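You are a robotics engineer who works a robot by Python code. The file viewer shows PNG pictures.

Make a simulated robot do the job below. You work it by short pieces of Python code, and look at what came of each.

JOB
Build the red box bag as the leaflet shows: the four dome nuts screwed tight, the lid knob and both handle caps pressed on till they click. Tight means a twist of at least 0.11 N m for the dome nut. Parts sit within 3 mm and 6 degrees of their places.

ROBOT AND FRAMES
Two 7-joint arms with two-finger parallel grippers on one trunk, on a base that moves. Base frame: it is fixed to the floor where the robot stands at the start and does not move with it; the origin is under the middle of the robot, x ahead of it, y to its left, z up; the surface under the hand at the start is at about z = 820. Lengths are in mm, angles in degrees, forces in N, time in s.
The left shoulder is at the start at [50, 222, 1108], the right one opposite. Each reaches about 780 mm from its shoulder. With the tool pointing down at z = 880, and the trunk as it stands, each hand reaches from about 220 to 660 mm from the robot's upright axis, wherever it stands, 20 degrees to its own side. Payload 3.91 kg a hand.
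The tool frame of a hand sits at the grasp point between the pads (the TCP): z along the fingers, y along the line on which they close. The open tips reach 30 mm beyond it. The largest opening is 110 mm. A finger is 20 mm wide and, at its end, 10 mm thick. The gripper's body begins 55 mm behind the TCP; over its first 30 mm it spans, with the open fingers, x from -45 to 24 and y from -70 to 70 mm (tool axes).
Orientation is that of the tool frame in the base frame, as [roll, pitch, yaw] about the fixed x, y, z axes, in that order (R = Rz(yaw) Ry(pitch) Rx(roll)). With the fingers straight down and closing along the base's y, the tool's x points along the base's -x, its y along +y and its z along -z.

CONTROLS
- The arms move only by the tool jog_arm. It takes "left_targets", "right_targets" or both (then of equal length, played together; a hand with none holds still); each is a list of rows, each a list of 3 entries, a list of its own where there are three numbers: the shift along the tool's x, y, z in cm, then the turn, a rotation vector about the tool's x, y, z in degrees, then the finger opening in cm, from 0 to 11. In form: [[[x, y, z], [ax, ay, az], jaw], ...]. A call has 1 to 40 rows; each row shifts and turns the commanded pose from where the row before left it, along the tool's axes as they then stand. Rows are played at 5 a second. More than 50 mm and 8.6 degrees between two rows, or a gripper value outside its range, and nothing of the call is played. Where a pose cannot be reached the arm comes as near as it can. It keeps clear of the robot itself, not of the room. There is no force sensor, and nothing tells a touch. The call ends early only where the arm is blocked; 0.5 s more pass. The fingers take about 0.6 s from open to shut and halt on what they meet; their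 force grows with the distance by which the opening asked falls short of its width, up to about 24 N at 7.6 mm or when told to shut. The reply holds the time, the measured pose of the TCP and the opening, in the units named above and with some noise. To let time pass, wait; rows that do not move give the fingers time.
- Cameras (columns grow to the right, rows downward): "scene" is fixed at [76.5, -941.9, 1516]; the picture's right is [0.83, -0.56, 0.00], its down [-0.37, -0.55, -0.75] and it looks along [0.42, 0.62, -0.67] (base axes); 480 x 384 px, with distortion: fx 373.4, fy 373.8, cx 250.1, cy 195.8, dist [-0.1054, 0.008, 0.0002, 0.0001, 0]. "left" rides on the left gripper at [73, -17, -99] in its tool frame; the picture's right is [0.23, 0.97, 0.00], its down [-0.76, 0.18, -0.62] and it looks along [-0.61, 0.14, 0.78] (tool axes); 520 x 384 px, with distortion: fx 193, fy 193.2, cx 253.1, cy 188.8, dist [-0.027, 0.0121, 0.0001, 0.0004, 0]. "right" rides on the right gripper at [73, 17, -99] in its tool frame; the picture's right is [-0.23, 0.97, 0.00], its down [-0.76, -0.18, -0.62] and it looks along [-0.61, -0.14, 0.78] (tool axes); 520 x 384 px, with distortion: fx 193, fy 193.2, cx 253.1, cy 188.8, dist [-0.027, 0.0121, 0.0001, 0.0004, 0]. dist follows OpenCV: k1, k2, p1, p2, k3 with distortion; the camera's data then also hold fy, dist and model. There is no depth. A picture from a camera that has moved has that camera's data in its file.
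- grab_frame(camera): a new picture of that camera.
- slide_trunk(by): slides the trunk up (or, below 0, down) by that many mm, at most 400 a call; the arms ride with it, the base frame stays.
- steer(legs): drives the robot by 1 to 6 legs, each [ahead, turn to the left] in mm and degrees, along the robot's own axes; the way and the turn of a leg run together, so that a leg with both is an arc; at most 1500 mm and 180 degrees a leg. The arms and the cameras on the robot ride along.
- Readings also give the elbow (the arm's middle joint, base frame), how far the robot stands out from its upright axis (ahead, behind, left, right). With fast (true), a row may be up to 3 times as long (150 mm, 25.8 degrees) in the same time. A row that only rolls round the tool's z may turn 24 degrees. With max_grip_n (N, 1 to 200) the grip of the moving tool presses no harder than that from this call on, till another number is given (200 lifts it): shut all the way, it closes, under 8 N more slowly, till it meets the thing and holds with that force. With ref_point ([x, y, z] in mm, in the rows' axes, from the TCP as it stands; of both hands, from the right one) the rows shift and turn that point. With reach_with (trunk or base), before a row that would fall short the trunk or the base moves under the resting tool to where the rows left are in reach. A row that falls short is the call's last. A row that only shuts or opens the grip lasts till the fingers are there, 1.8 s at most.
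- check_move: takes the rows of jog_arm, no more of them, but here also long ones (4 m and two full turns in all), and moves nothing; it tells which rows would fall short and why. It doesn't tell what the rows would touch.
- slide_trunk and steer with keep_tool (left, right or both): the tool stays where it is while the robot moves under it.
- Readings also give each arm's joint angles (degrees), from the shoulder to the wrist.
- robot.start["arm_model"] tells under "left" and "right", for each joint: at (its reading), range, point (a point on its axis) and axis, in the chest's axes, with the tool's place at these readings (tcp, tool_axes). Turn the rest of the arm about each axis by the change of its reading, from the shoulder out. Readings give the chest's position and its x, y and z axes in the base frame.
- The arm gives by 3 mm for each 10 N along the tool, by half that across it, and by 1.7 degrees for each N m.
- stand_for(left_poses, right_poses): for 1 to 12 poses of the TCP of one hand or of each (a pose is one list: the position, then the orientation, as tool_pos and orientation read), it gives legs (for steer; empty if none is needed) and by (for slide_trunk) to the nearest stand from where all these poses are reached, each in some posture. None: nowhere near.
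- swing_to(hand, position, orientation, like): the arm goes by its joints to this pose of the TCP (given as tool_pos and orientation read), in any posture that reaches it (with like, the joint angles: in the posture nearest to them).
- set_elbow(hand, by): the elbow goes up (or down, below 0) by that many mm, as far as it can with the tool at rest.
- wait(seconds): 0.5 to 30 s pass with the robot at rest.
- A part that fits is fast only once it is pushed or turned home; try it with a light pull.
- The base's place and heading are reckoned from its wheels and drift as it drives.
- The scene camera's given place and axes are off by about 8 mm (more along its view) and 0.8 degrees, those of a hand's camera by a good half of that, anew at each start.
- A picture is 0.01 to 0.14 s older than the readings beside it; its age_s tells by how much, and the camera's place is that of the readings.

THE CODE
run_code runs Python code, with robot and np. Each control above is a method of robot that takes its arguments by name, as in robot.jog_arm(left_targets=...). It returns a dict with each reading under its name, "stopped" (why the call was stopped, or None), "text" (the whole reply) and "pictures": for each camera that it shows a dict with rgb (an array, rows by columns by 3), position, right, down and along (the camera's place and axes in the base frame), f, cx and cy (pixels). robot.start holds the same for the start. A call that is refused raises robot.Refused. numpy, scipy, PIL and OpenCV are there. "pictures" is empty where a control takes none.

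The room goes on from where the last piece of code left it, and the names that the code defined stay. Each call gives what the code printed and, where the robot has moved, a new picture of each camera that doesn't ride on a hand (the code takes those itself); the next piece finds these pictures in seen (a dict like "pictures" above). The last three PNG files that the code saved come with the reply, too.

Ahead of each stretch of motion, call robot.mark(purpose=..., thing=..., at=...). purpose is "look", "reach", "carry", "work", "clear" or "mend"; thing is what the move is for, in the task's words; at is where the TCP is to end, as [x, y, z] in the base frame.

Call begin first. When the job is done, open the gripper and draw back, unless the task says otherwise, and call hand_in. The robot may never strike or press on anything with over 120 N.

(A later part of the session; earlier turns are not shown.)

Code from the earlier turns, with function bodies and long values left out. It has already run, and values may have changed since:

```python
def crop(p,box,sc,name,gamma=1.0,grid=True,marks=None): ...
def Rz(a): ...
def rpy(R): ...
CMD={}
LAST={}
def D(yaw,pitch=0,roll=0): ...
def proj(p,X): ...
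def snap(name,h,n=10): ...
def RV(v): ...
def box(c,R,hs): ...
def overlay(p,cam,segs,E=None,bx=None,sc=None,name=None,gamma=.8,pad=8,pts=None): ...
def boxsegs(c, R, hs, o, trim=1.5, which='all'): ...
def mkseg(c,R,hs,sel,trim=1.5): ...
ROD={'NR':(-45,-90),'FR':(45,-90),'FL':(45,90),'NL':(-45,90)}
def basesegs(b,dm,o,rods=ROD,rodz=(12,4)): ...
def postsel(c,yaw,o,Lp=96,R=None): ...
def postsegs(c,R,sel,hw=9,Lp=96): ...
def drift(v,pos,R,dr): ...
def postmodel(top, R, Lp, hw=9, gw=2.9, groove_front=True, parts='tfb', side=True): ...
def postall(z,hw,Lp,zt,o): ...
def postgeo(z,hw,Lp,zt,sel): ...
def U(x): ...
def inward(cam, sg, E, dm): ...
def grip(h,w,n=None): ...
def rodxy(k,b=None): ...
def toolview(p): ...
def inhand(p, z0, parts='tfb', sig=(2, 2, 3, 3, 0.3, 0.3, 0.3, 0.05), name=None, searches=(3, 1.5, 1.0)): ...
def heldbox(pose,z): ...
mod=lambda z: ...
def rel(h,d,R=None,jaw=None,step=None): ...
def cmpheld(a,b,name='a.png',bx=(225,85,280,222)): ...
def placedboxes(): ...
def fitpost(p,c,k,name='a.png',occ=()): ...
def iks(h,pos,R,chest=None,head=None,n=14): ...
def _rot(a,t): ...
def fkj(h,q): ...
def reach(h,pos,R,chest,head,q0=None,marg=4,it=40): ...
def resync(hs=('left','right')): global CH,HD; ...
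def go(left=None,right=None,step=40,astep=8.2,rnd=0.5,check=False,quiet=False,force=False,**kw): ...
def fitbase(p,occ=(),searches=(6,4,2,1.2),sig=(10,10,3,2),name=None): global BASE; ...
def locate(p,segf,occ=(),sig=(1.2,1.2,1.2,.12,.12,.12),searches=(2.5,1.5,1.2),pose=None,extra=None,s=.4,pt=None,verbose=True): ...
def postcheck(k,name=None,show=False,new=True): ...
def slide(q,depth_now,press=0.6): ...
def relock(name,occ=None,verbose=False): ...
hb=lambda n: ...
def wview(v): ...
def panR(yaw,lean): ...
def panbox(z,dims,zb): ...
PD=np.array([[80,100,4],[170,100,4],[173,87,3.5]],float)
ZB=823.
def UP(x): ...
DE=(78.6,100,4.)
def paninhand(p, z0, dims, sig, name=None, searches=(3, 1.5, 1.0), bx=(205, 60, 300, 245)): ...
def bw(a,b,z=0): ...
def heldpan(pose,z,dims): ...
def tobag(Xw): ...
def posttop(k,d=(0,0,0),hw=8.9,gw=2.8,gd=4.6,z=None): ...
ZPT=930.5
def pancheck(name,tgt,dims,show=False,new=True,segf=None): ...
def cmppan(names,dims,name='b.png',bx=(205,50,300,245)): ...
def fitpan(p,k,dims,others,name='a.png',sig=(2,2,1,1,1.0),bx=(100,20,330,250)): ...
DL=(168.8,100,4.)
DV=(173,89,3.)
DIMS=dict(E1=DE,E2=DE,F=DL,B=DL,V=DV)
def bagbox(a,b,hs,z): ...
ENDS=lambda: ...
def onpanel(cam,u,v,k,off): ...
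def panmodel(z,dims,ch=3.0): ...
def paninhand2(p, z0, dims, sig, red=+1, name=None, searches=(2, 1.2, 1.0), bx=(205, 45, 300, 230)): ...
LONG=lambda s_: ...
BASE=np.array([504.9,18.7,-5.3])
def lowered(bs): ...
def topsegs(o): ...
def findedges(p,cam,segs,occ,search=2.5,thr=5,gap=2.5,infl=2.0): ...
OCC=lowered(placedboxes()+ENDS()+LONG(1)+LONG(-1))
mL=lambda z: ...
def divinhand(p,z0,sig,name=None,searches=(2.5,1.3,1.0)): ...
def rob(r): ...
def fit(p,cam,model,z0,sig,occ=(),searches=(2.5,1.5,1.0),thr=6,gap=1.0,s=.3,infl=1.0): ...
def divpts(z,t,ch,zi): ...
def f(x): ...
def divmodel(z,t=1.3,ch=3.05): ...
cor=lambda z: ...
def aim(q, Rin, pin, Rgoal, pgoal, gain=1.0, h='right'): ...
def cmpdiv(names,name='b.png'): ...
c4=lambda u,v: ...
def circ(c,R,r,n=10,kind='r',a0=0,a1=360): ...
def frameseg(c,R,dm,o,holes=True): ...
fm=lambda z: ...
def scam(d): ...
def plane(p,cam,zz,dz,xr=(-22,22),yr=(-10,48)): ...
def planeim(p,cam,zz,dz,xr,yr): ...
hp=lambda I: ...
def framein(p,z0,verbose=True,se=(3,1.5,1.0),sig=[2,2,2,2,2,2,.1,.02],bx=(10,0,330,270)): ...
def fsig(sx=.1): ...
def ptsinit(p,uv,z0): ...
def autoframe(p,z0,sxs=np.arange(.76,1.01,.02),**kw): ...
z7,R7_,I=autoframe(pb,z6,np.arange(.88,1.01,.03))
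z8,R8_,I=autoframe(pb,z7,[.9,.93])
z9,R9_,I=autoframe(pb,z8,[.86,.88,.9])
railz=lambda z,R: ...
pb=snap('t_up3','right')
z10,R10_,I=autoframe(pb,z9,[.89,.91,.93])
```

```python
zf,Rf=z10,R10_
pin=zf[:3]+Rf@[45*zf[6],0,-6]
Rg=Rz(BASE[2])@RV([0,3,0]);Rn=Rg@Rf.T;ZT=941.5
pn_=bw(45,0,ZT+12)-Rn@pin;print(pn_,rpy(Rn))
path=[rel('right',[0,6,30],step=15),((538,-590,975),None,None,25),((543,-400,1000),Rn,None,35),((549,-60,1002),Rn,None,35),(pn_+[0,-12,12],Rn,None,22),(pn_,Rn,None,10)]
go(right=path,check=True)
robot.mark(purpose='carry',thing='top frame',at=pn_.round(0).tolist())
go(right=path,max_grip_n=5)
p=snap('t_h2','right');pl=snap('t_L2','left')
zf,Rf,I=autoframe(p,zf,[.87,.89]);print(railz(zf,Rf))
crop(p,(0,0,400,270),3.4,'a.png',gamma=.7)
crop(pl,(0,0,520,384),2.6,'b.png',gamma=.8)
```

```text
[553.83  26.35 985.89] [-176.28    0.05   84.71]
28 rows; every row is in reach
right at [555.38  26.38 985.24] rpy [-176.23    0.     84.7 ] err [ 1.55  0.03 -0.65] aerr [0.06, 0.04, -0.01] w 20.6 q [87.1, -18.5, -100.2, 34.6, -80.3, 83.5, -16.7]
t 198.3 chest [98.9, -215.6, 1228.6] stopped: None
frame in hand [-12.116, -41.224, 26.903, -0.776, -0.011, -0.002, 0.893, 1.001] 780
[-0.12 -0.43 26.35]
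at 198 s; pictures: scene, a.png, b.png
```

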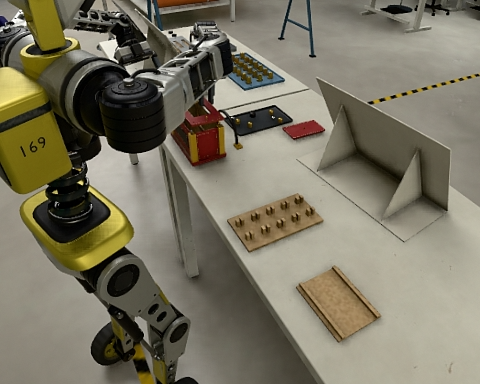

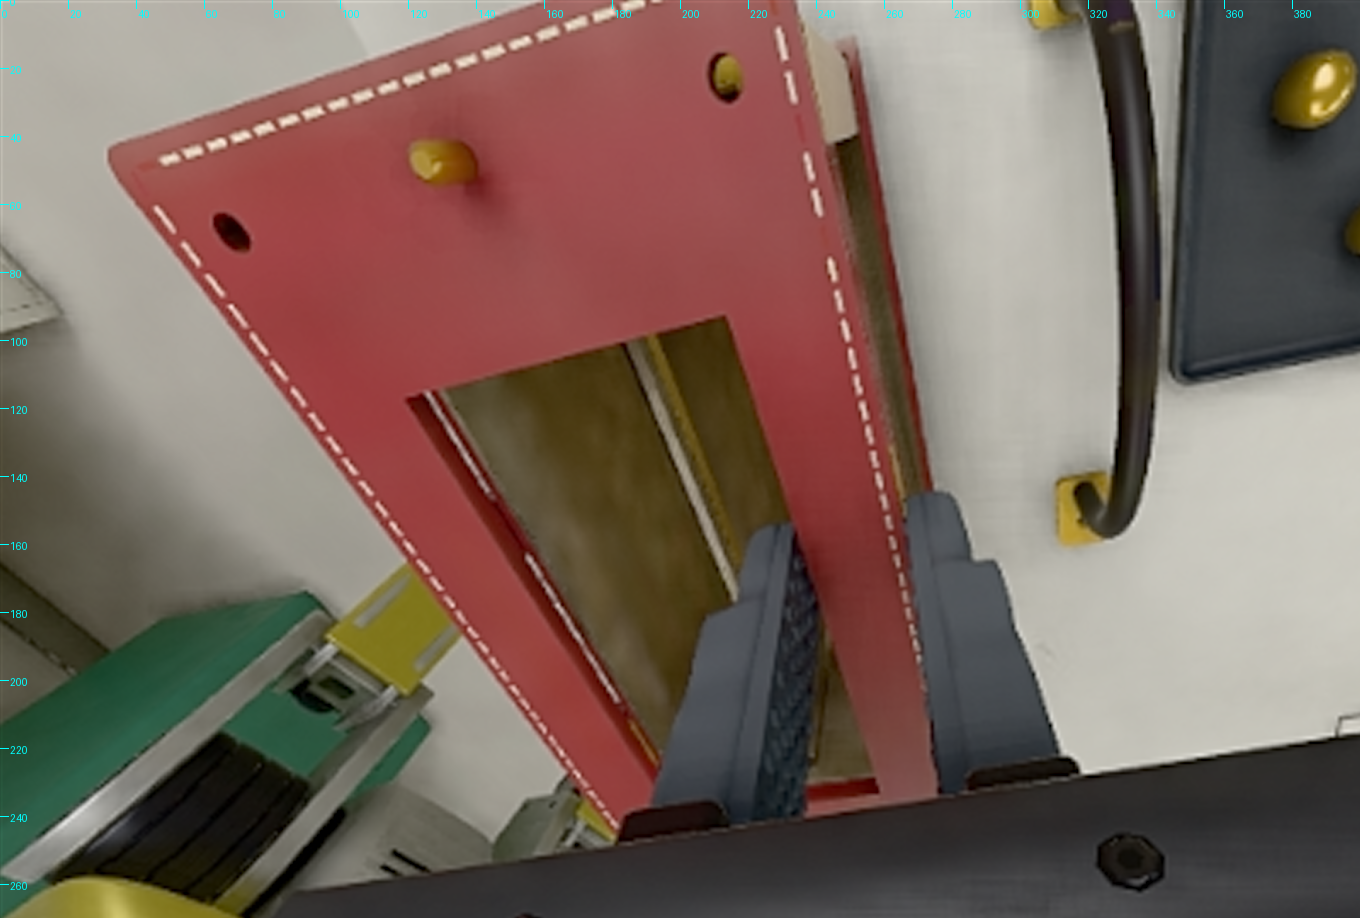

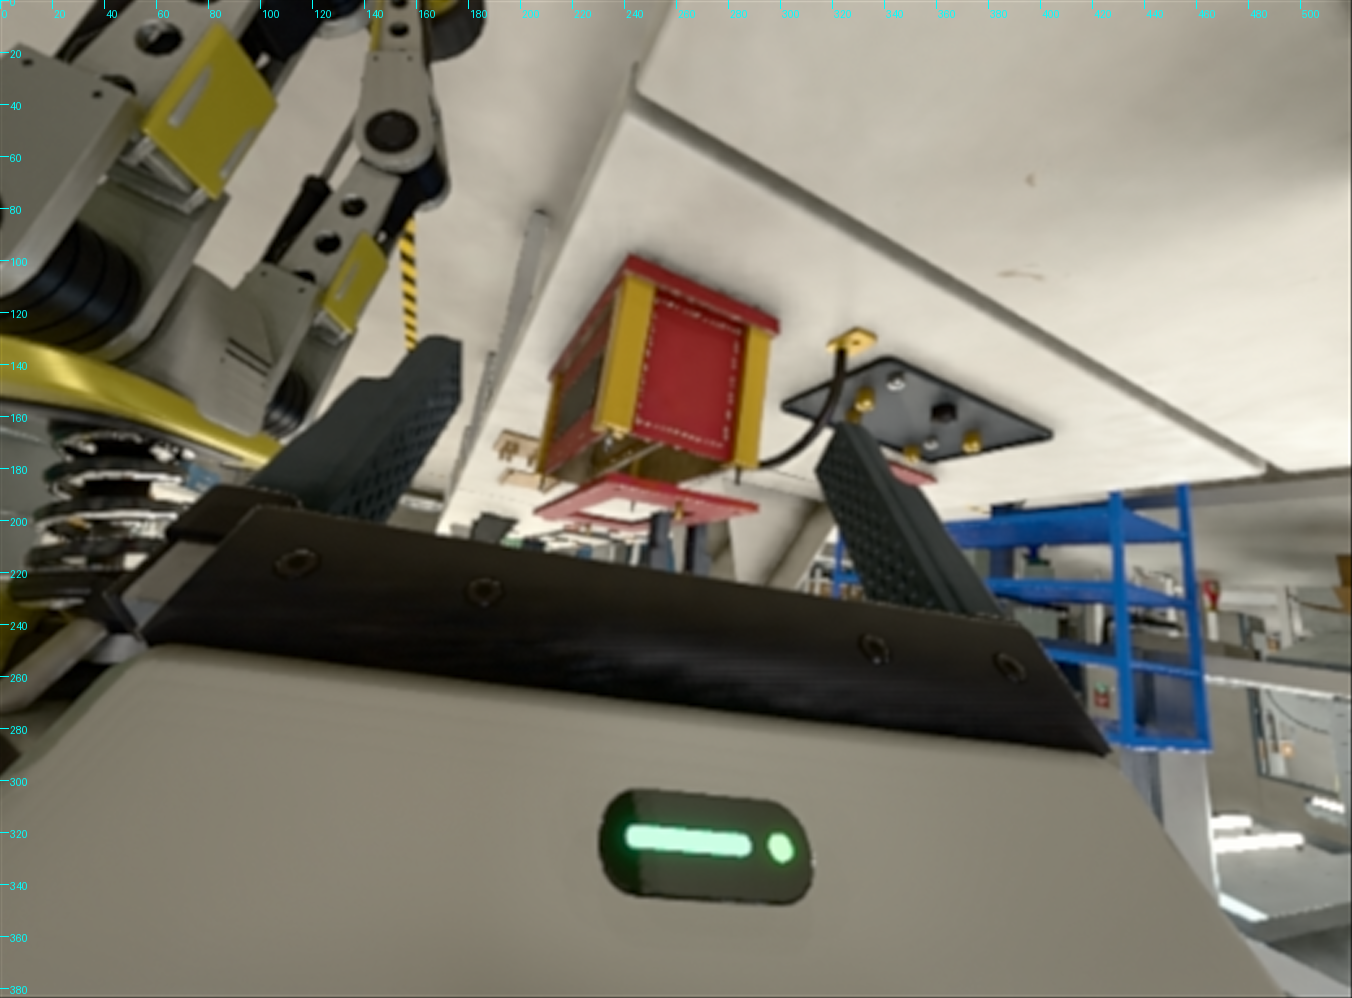

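```python
def frameboxes(pos,R,z,Rf):
    c=pos+R@z[:3];Rw=R@Rf;s=z[6];B=[]
    for sx in (-1,1): B.append(box(c+Rw@[sx*45.6*s,0,-3],Rw,[11.9*s,102.4,3]))
    for sy in (-1,1): B.append(box(c+Rw@[0,sy*82.1,-3],Rw,[57.4*s,20.3,3]))
    return B
print(OCC and len(OCC)); print(PD if 'PD' in globals() else None, DL, DV, DE, ZB, DIMS)
def holes_world(q,z,Rf):
    pos,R=q['pose'];return {k:tobag(pos+R@(z[:3]+Rf@[ROD[k][0]*z[6],ROD[k][1],-6])).round(2) for k in ROD}
pos0=(p['cmd'][0]+p['meas'][0]+p['read'][0])/3
def segs2(o):
    S_=topsegs(o)
    S_+=[(bw(*ROD['FL'],0)+[0,0,0]+np.array([0,0,834.]) if False else bw(54,99,836),bw(54,99,ZPT),'e'),(bw(54,81,836),bw(54,81,ZPT),'e')]
    return S_
q=locate(p,topsegs,OCC+frameboxes(pos0,p['meas'][1],zf,Rf))
print(holes_world(q,zf,Rf))
extra=[(bw(x,-75,z_),bw(x,75,z_),'e') for x,z_ in [(-1.5,919.5),(1.5,919.5),(-47,ZPT),(-43,ZPT)]]
overlay(p,q,q['sg']+extra,q['E'],(110,0,290,240),5,'a.png',gamma=.7,pts=[bw(45,90,ZT),bw(45,90,ZPT)])
crop(p,(198,8,228,38),30,'b.png',gamma=.7,marks=proj(q,[bw(45,90,ZT),bw(45,90,ZPT)]))
crop(pl,(195,150,305,215),12,'c.png',gamma=.8)
```

```text
8
[[ 80.  100.    4. ]
 [170.  100.    4. ]
 [173.   87.    3.5]] (168.8, 100, 4.0) (173, 89, 3.0) (78.6, 100, 4.0) 823.0 {'E1': (78.6, 100, 4.0), 'E2': (78.6, 100, 4.0), 'F': (168.8, 100, 4.0), 'B': (168.8, 100, 4.0), 'V': (173, 89, 3.0)}
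loc right pose-cmd [ 0.28 -0.06 -0.27] [0.07 0.11 0.04] n 79 med 0.05 bias 0.05 sd [0.34 1.2  1.2  0.12 0.12 0.08 0.05]
{'NR': array([[-34.98, -90.09, 957.69]]), 'FR': array([[ 45.24, -90.02, 953.4 ]]), 'FL': array([[ 45.09,  89.98, 953.38]]), 'NL': array([[-35.14,  89.91, 957.67]])}
at 198 s; pictures: a.png, b.png, c.png
```

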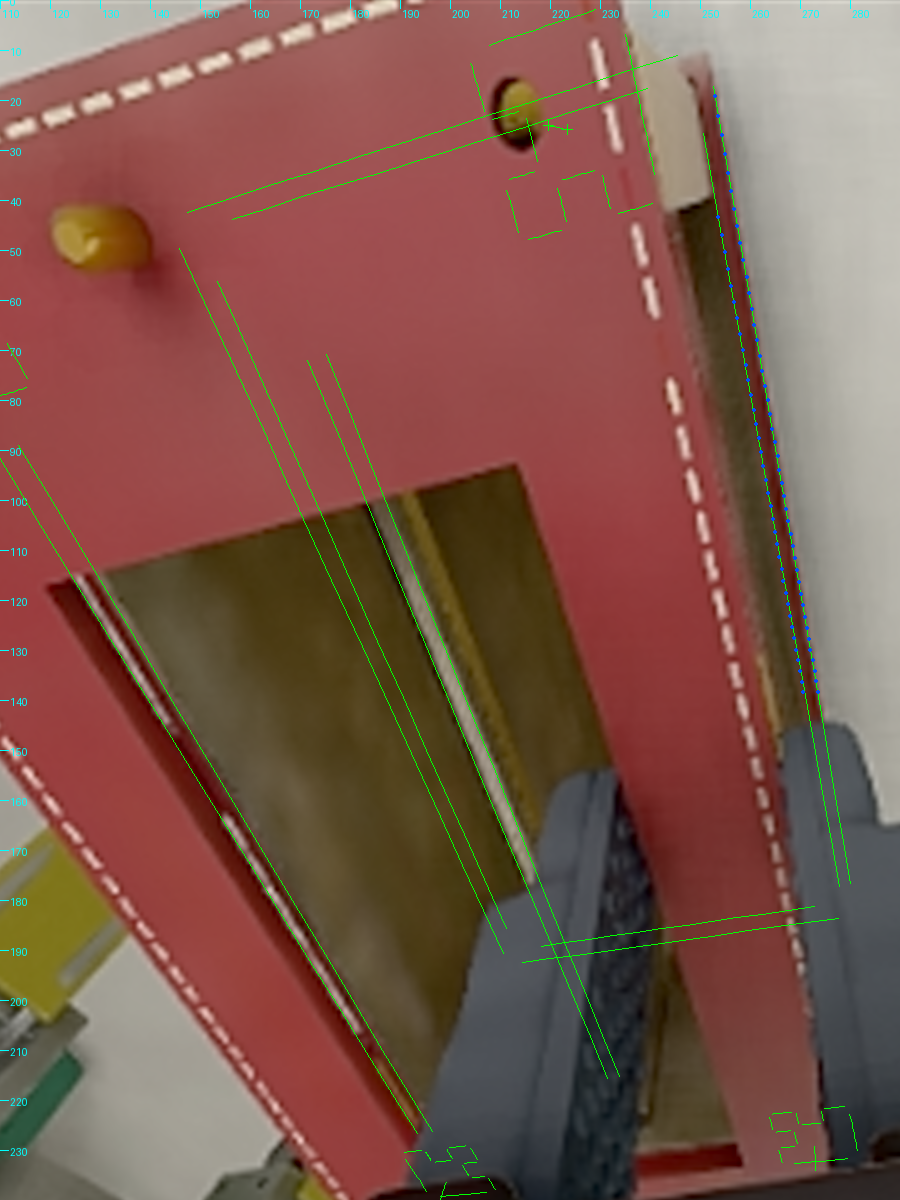

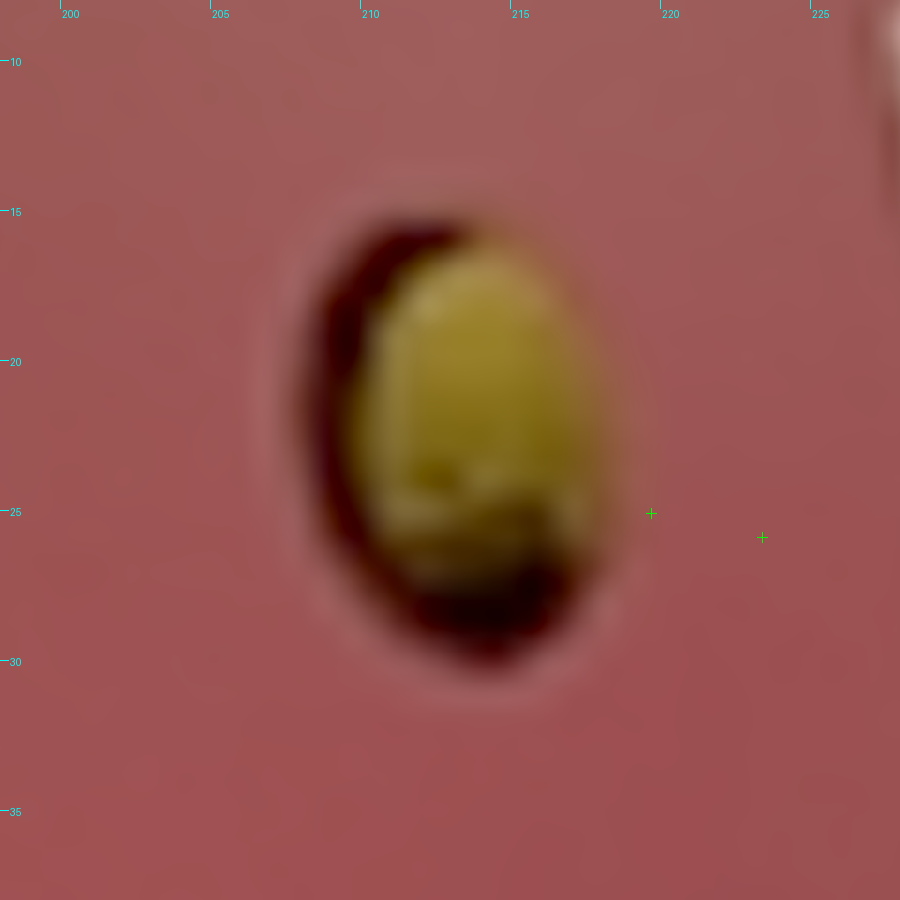

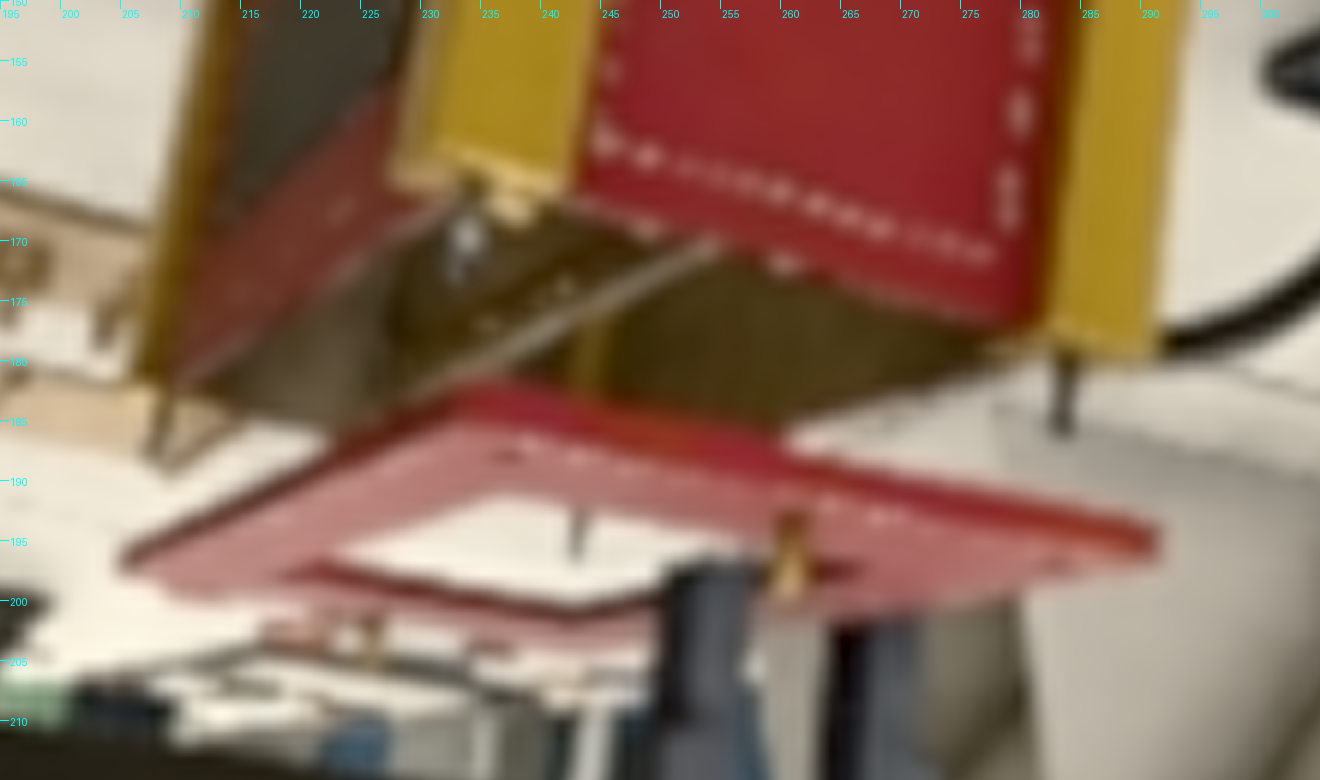

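```python
def segs2(o):
    return topsegs(o)+[(bw(53.9,81.1,838),bw(53.9,81.1,ZPT-2),'e'),(bw(53.9,98.9,838),bw(53.9,98.9,ZPT-2),'e')]+[(bw(x,-60,919.5),bw(x,60,919.5),'e') for x in (-1.5,1.5)]
def locframe(p,zf,Rf):
    pos0=(p['cmd'][0]+p['meas'][0]+p['read'][0])/3
    q=locate(p,segs2,frameboxes(pos0,p['meas'][1],zf,Rf)+[bagbox(45,0,[2,84,45],880),bagbox(-45,0,[2,84,45],880),bagbox(0,90,[39,2,45],880),bagbox(0,-90,[39,2,45],880)]+[bagbox(*ROD[k],[6,6,45],880) for k in ROD],searches=(2,1.5,1.2))
    print(holes_world(q,zf,Rf));return q
q=locframe(p,zf,Rf)
overlay(p,q,q['sg'],q['E'],(170,0,290,190),6,'a.png',gamma=.7,pts=[bw(45,90,ZT),bw(45,90,ZPT)])
```

```text
loc right pose-cmd [0.65 0.95 0.86] [0.08 0.18 0.02] n 136 med 0.06 bias 0.04 sd [0.38 0.27 0.43 0.11 0.13 0.07 0.05]
{'NR': array([[-34.78, -89.01, 958.93]]), 'FR': array([[ 45.43, -88.97, 954.53]]), 'FL': array([[ 45.34,  91.03, 954.52]]), 'NL': array([[-34.88,  90.99, 958.92]])}
at 198 s; pictures: a.png
```

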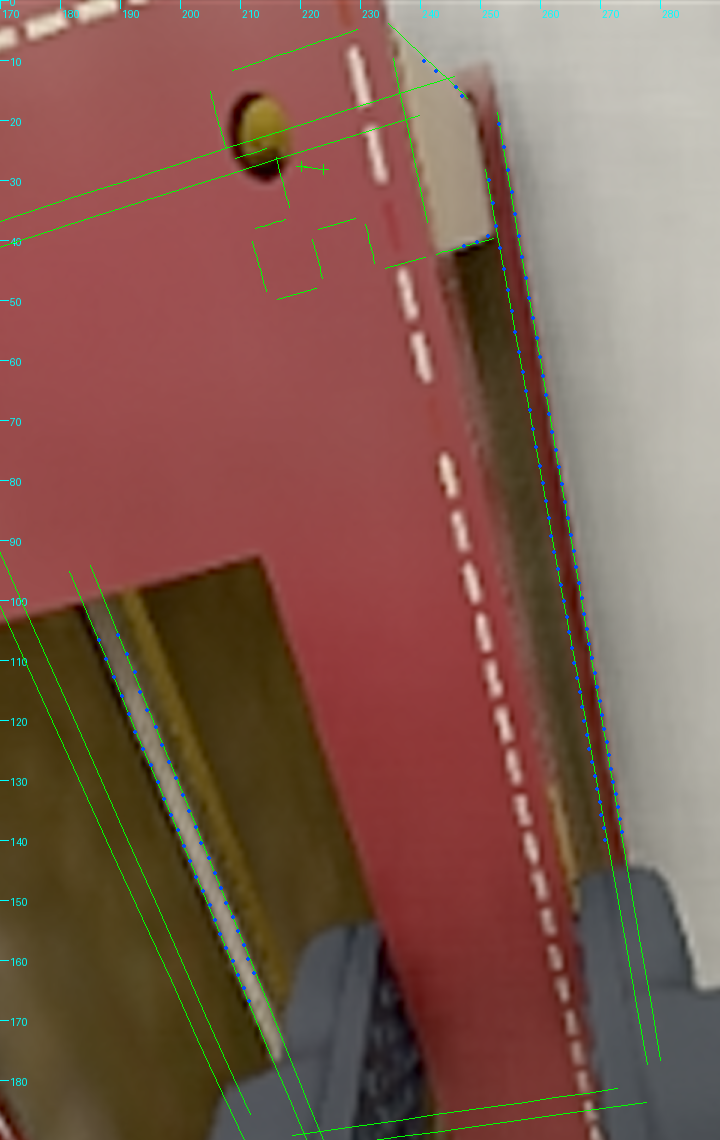

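```python
go(right=[rel('right',Rz(BASE[2])@[-.4,-.7,-10])],step=5,rnd=0)
p=snap('t_h3','right');pl=snap('t_L3','left')
zf,Rf,I=autoframe(p,zf,[.893]);print(railz(zf,Rf))
q=locframe(p,zf,Rf)
overlay(p,q,q['sg'],q['E'],(170,0,290,190),6,'a.png',gamma=.7,pts=[bw(45,90,ZT),bw(45,90,ZPT)])
crop(p,(198,8,228,38),30,'b.png',gamma=.7,marks=proj(q,[bw(45,90,ZT),bw(45,90,ZPT)]))
crop(pl,(195,150,305,215),12,'c.png',gamma=.8)
```

```text
right at [553.08  26.47 975.81] rpy [-176.38   -0.05   84.65] err [-0.29  0.78 -0.08] aerr [0.09, -0.11, -0.06] w 20.6 q [86.1, -18.4, -100.7, 34.8, -80.7, 82.6, -16.6]
t 199.2 chest [99.0, -215.6, 1228.6] stopped: None
frame in hand [-12.126, -41.105, 26.836, -0.714, 0.012, -0.031, 0.891, 1.001] 849
[-0.1  -0.39 26.33]
loc right pose-cmd [-0.12  1.05  1.18] [0.06 0.1  0.01] n 140 med 0.06 bias 0.04 sd [0.35 0.25 0.41 0.11 0.13 0.07 0.05]
{'NR': array([[-35.7 , -89.7 , 949.21]]), 'FR': array([[ 44.37, -89.64, 944.85]]), 'FL': array([[ 44.23,  90.36, 944.89]]), 'NL': array([[-35.84,  90.3 , 949.25]])}
at 199 s; pictures: scene, a.png, b.png, c.png
```

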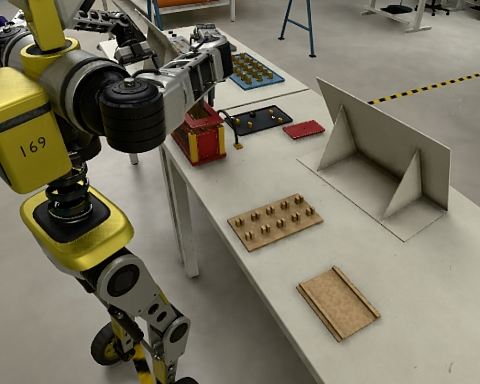

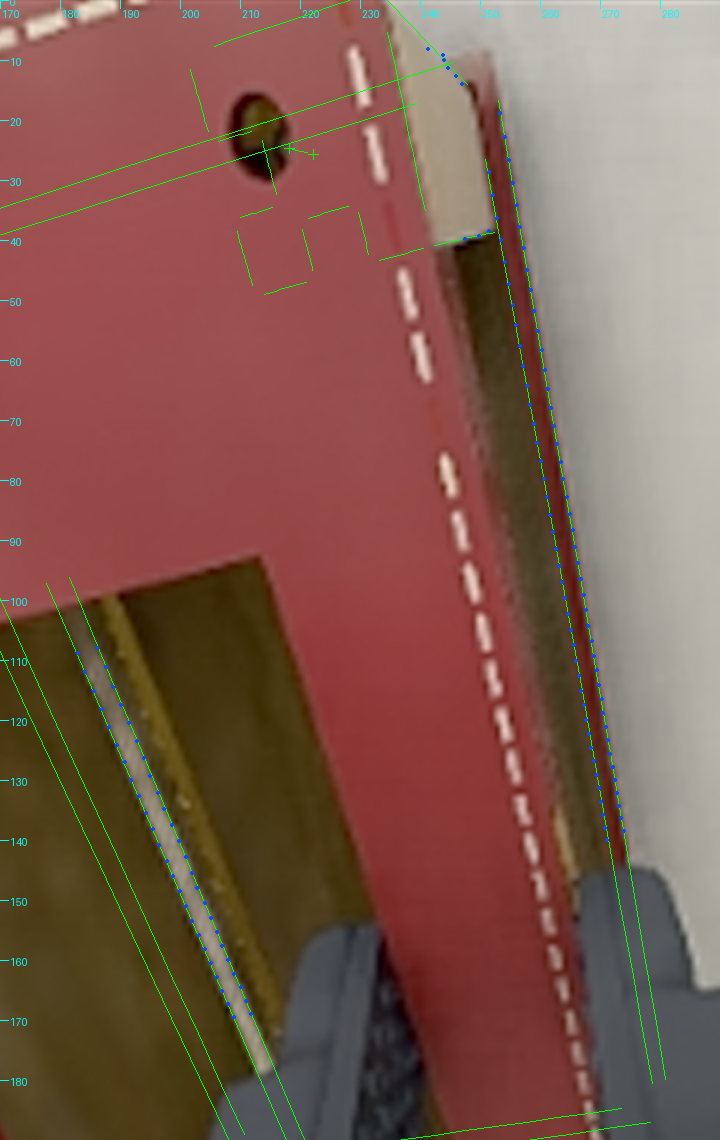

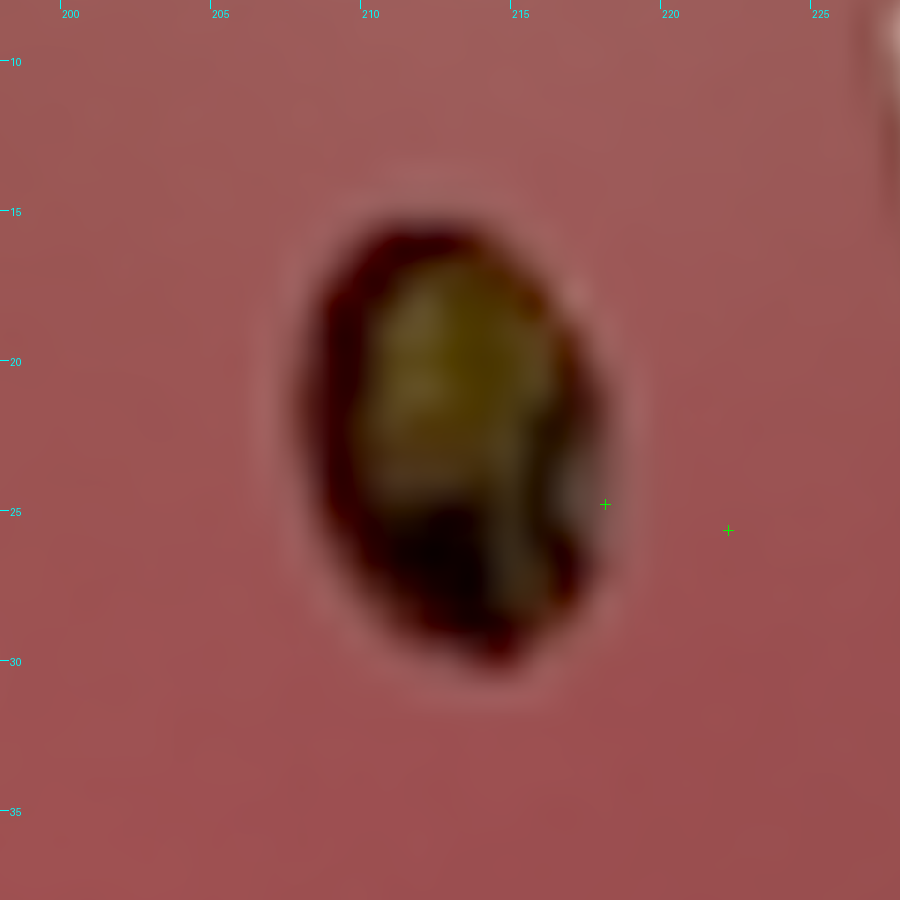

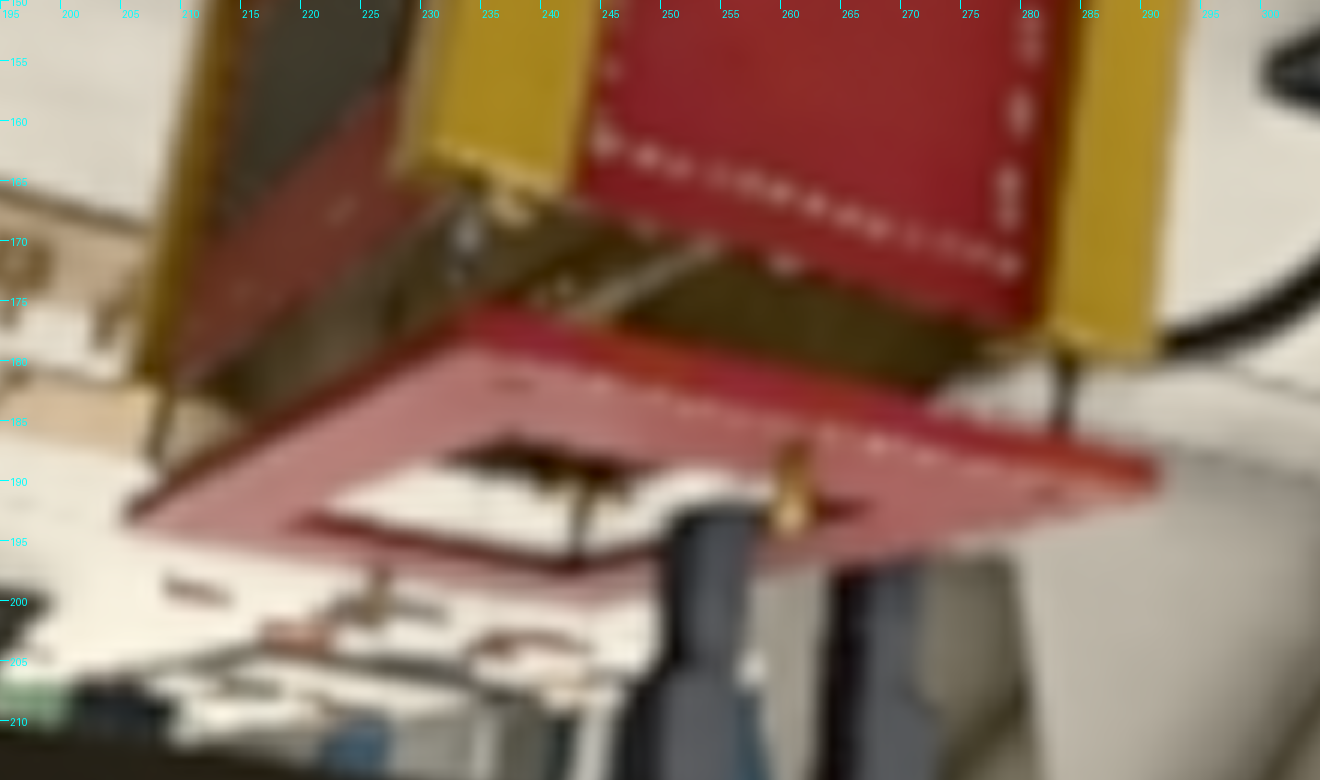

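```python
go(right=[rel('right',Rz(BASE[2])@[.3,-.25,-1.2]),rel('right',Rz(BASE[2])@[.3,-.25,-3.6])],step=2,rnd=0)
p=snap('t_h4','right');pl=snap('t_L4','left')
zf,Rf,I=autoframe(p,zf,[.893]);print(railz(zf,Rf))
q=locframe(p,zf,Rf)
pos,R=q['pose'];hb=lambda dz:pos+R@(zf[:3]+Rf@[45*zf[6],90,dz])
crop(p,(198,8,228,38),30,'b.png',gamma=.6,marks=proj(q,[bw(45,90,ZT),hb(-6),hb(0)]))
crop(pl,(195,150,305,215),12,'c.png',gamma=.8)
```

```text
right at [554.43  25.75 972.61] rpy [-176.24    0.06   84.73] err [0.79 0.34 0.32] aerr [-0.01, 0.04, 0.03] w 20.6 q [85.6, -18.8, -100.9, 33.8, -80.8, 82.3, -17.1]
t 200.1 chest [99.0, -215.6, 1228.6] stopped: None
frame in hand [-12.117, -41.134, 26.799, -1.006, 0.005, -0.036, 0.894, 1.001] 845
[-0.09 -0.29 26.08]
loc right pose-cmd [0.71 1.4  0.68] [ 0.02  0.16 -0.03] n 138 med 0.09 bias 0.01 sd [0.41 0.3  0.44 0.12 0.15 0.06 0.05]
{'NR': array([[-34.83, -89.48, 945.14]]), 'FR': array([[ 45.53, -89.47, 941.09]]), 'FL': array([[ 45.49,  90.53, 940.94]]), 'NL': array([[-34.87,  90.52, 944.99]])}
at 200 s; pictures: scene, b.png, c.png
```

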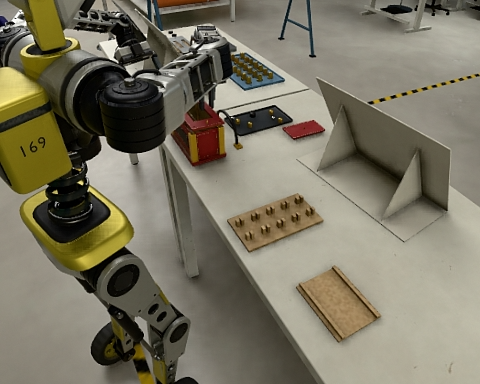

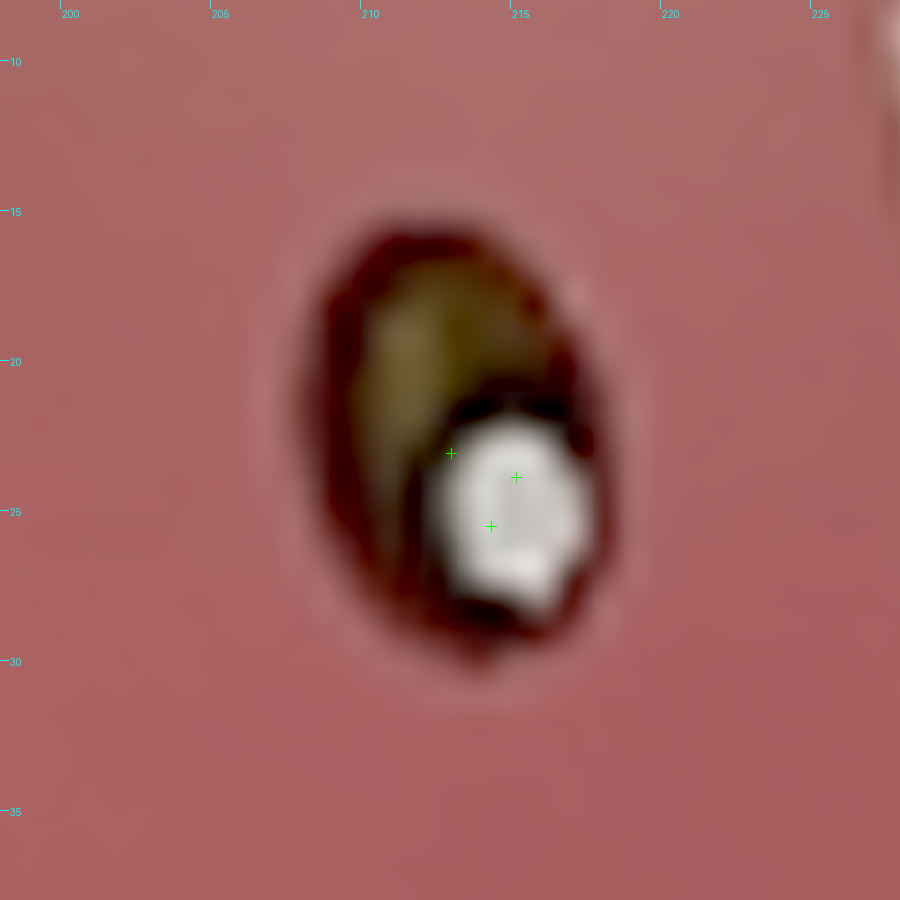

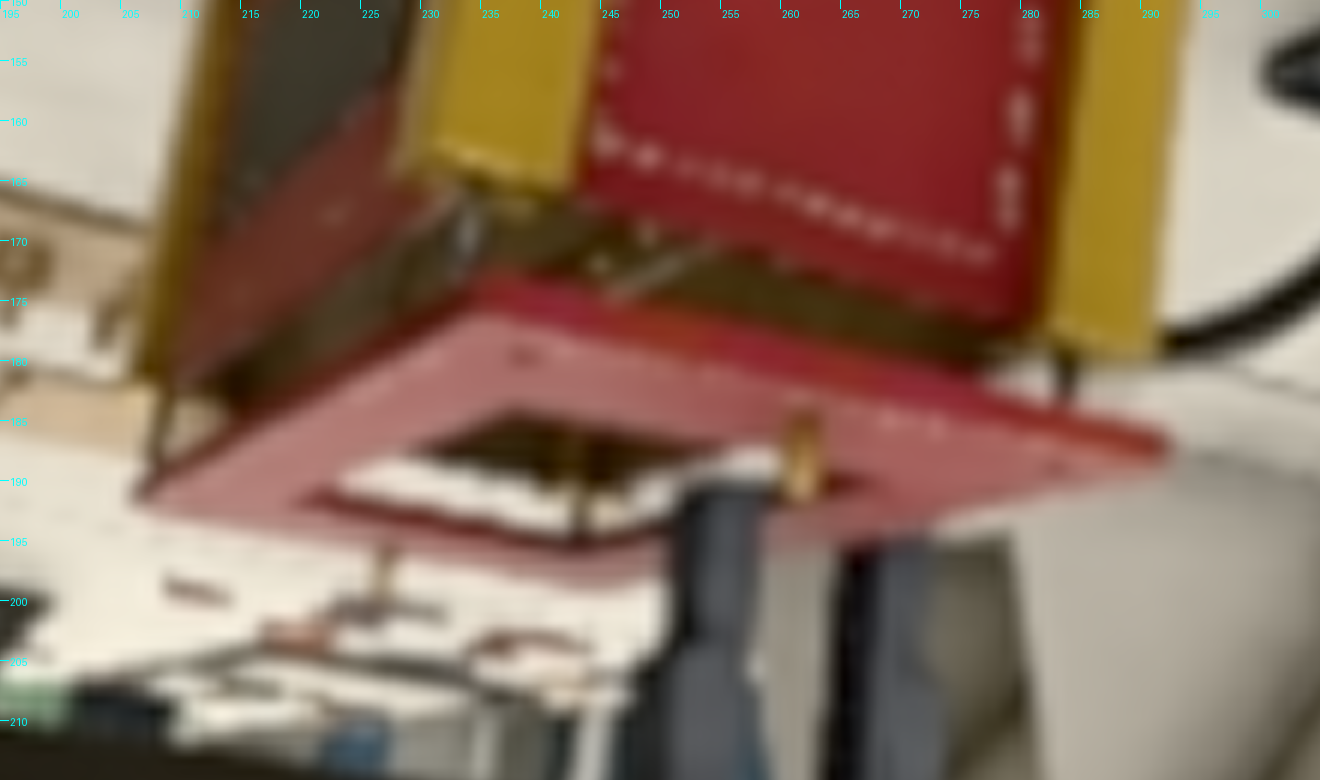

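```python
go(right=[rel('right',Rz(BASE[2])@[0,-.15,-3.5])],step=1.2,rnd=0)
p=snap('t_h5','right');pl=snap('t_L5','left')
zf,Rf,I=autoframe(p,zf,[.893]);print(railz(zf,Rf));I.save('a.png')
q=locframe(p,zf,Rf)
pos,R=q['pose'];hb=lambda dz:pos+R@(zf[:3]+Rf@[45*zf[6],90,dz])
print('near edge',[tobag(pos+R@(zf[:3]+Rf@[-57*zf[6],y,-6])).round(2) for y in (-90,90)])
crop(p,(198,8,228,38),30,'b.png',gamma=.6,marks=proj(q,[bw(45,90,ZT),hb(-6),hb(0)]))
crop(pl,(195,150,305,215),12,'c.png',gamma=.8)
```

```text
right at [553.53  26.72 969.01] rpy [-176.06    0.09   84.58] err [-0.1   1.46  0.23] aerr [-0.01, 0.22, -0.13] w 20.9 q [85.1, -19.1, -101.0, 33.1, -80.9, 82.2, -17.5]
t 200.9 chest [98.9, -215.6, 1228.6] stopped: None
frame in hand [-12.151, -41.108, 26.115, -0.321, 0.031, -0.044, 0.896, 1.001] 848
[-0.12 -0.19 25.88]
loc right pose-cmd [0.44 1.9  0.83] [-0.03  0.32 -0.03] n 136 med 0.1 bias -0.01 sd [0.43 0.29 0.46 0.11 0.17 0.07 0.05]
{'NR': array([[-35.26, -89.23, 943.24]]), 'FR': array([[ 45.17, -89.21, 938.  ]]), 'FL': array([[ 45.12,  90.79, 937.76]]), 'NL': array([[-35.31,  90.77, 943.  ]])}
near edge [array([[-45.98, -89.23, 943.94]]), array([[-46.04,  90.77, 943.69]])]
at 201 s; pictures: scene, a.png, b.png, c.png
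```

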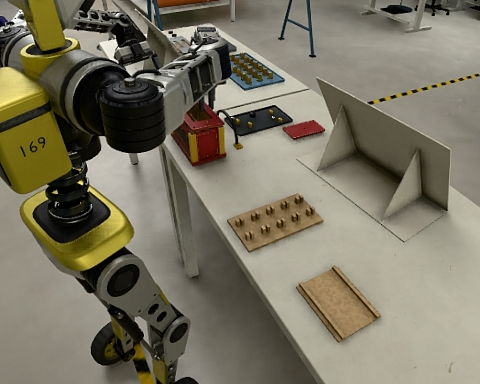

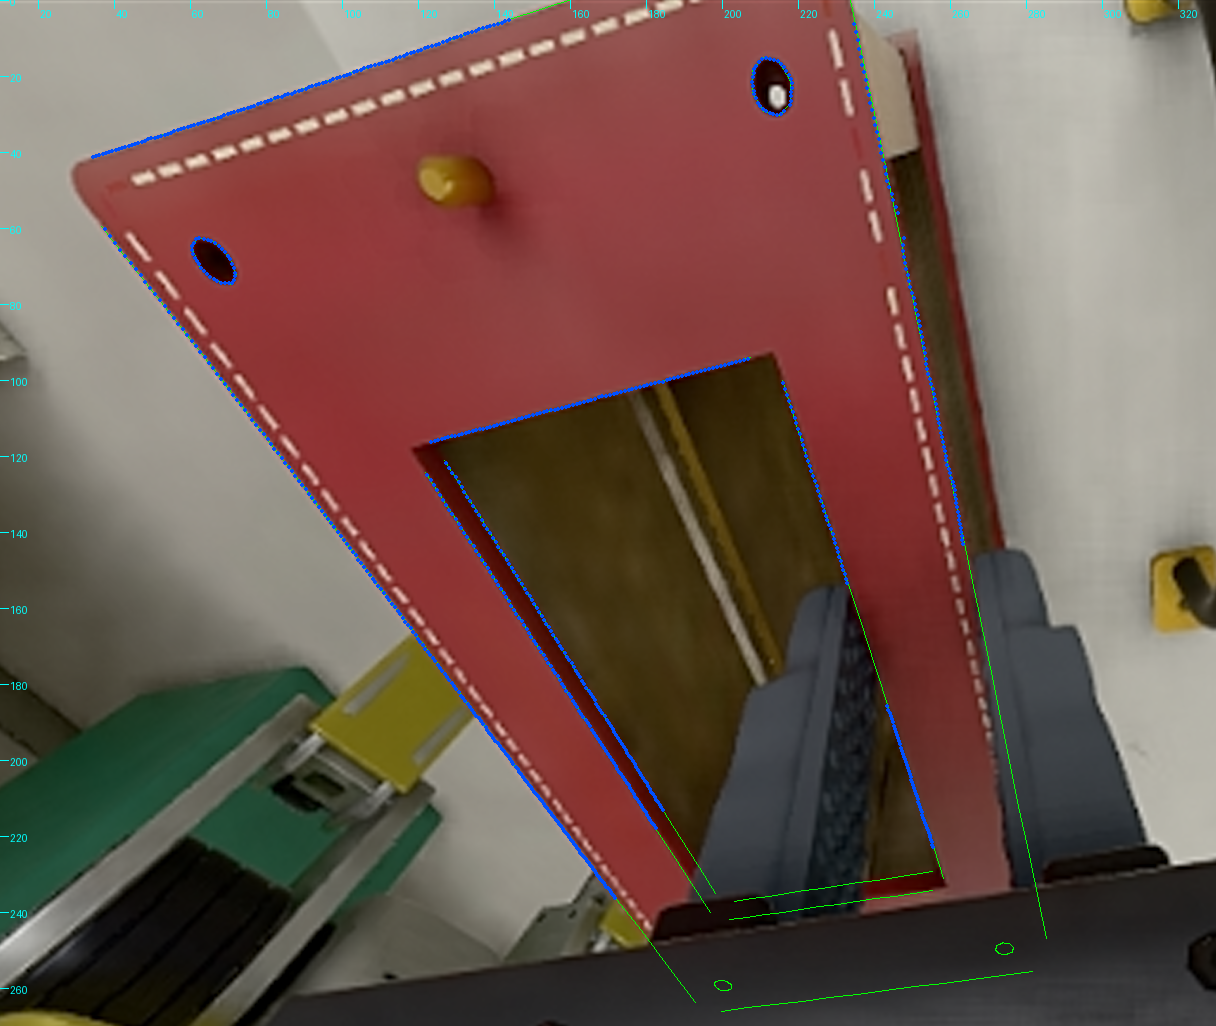

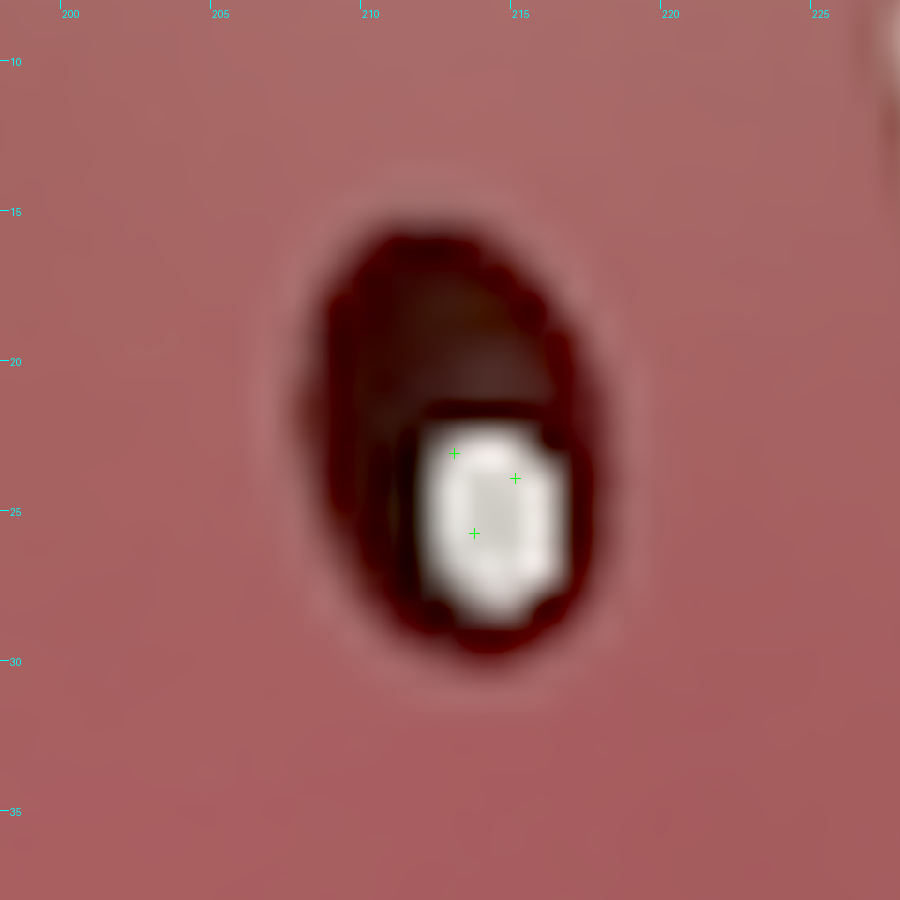

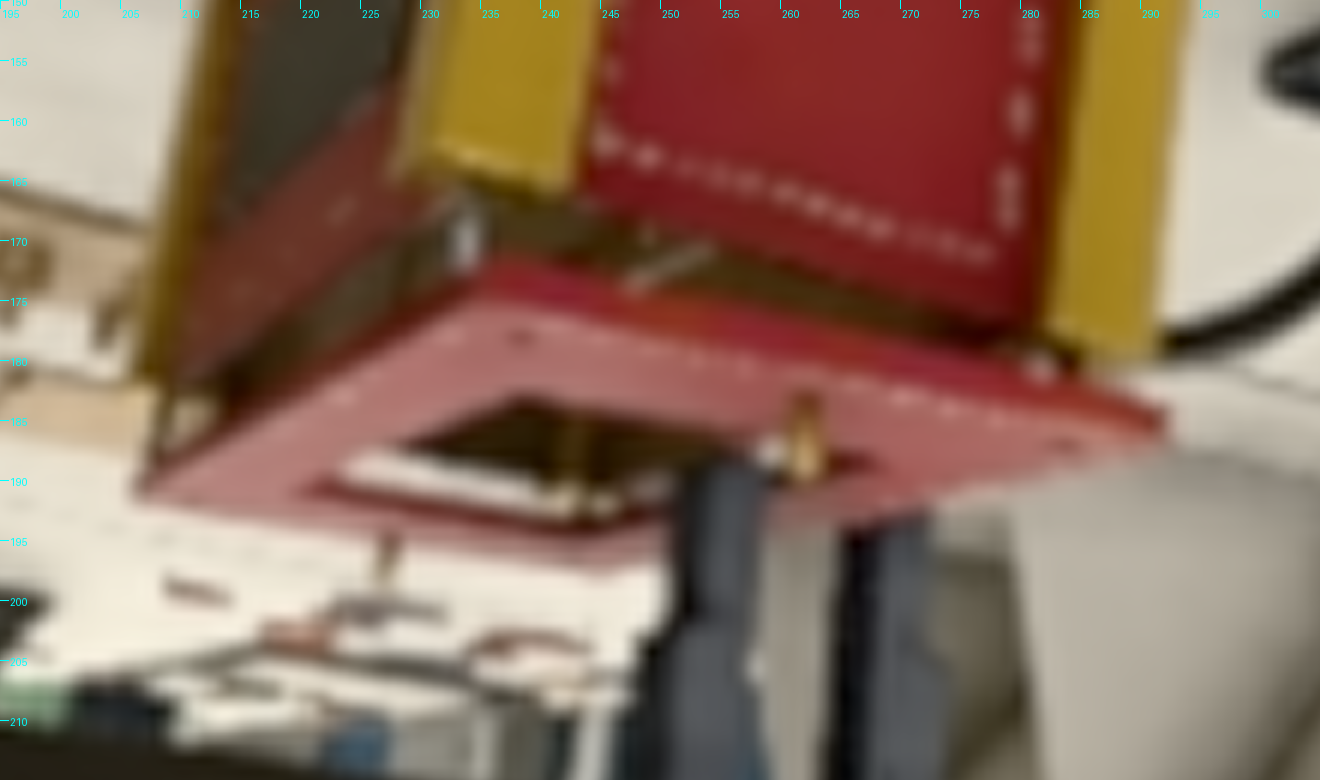

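```python
robot.mark(purpose='work',thing='top frame',at=CMD['right'][0].round(0).tolist())
grip('right',22.2)
LAST.update(robot.wait(seconds=.8))
p=snap('t_h6','right');pl=snap('t_L6','left');print(p['w'])
crop(p,(10,0,330,270),3.8,'a.png',gamma=.8)
crop(pl,(195,150,305,215),12,'c.png',gamma=.8)
z11,R11,I=autoframe(p,zf,[.9,.92,.94,.96,.98,1.0]);print(railz(z11,R11));I.save('b.png')
```

```text
right at [553.68  26.62 969.03] rpy [-176.04    0.1    84.56] err [0.06 1.36 0.25] aerr [-0.02, 0.24, -0.15] w 23.7 q [85.1, -19.1, -101.0, 33.0, -80.9, 82.2, -17.5]
t 202.2 chest [98.9, -215.6, 1228.6] stopped: None
23.3
frame in hand [-12.157, -45.178, 30.483, -4.041, -0.001, -0.086, 0.979, 1.001] 862
[-0.09 -0.58 27.33]
at 203 s; pictures: scene, a.png, c.png, b.png
```

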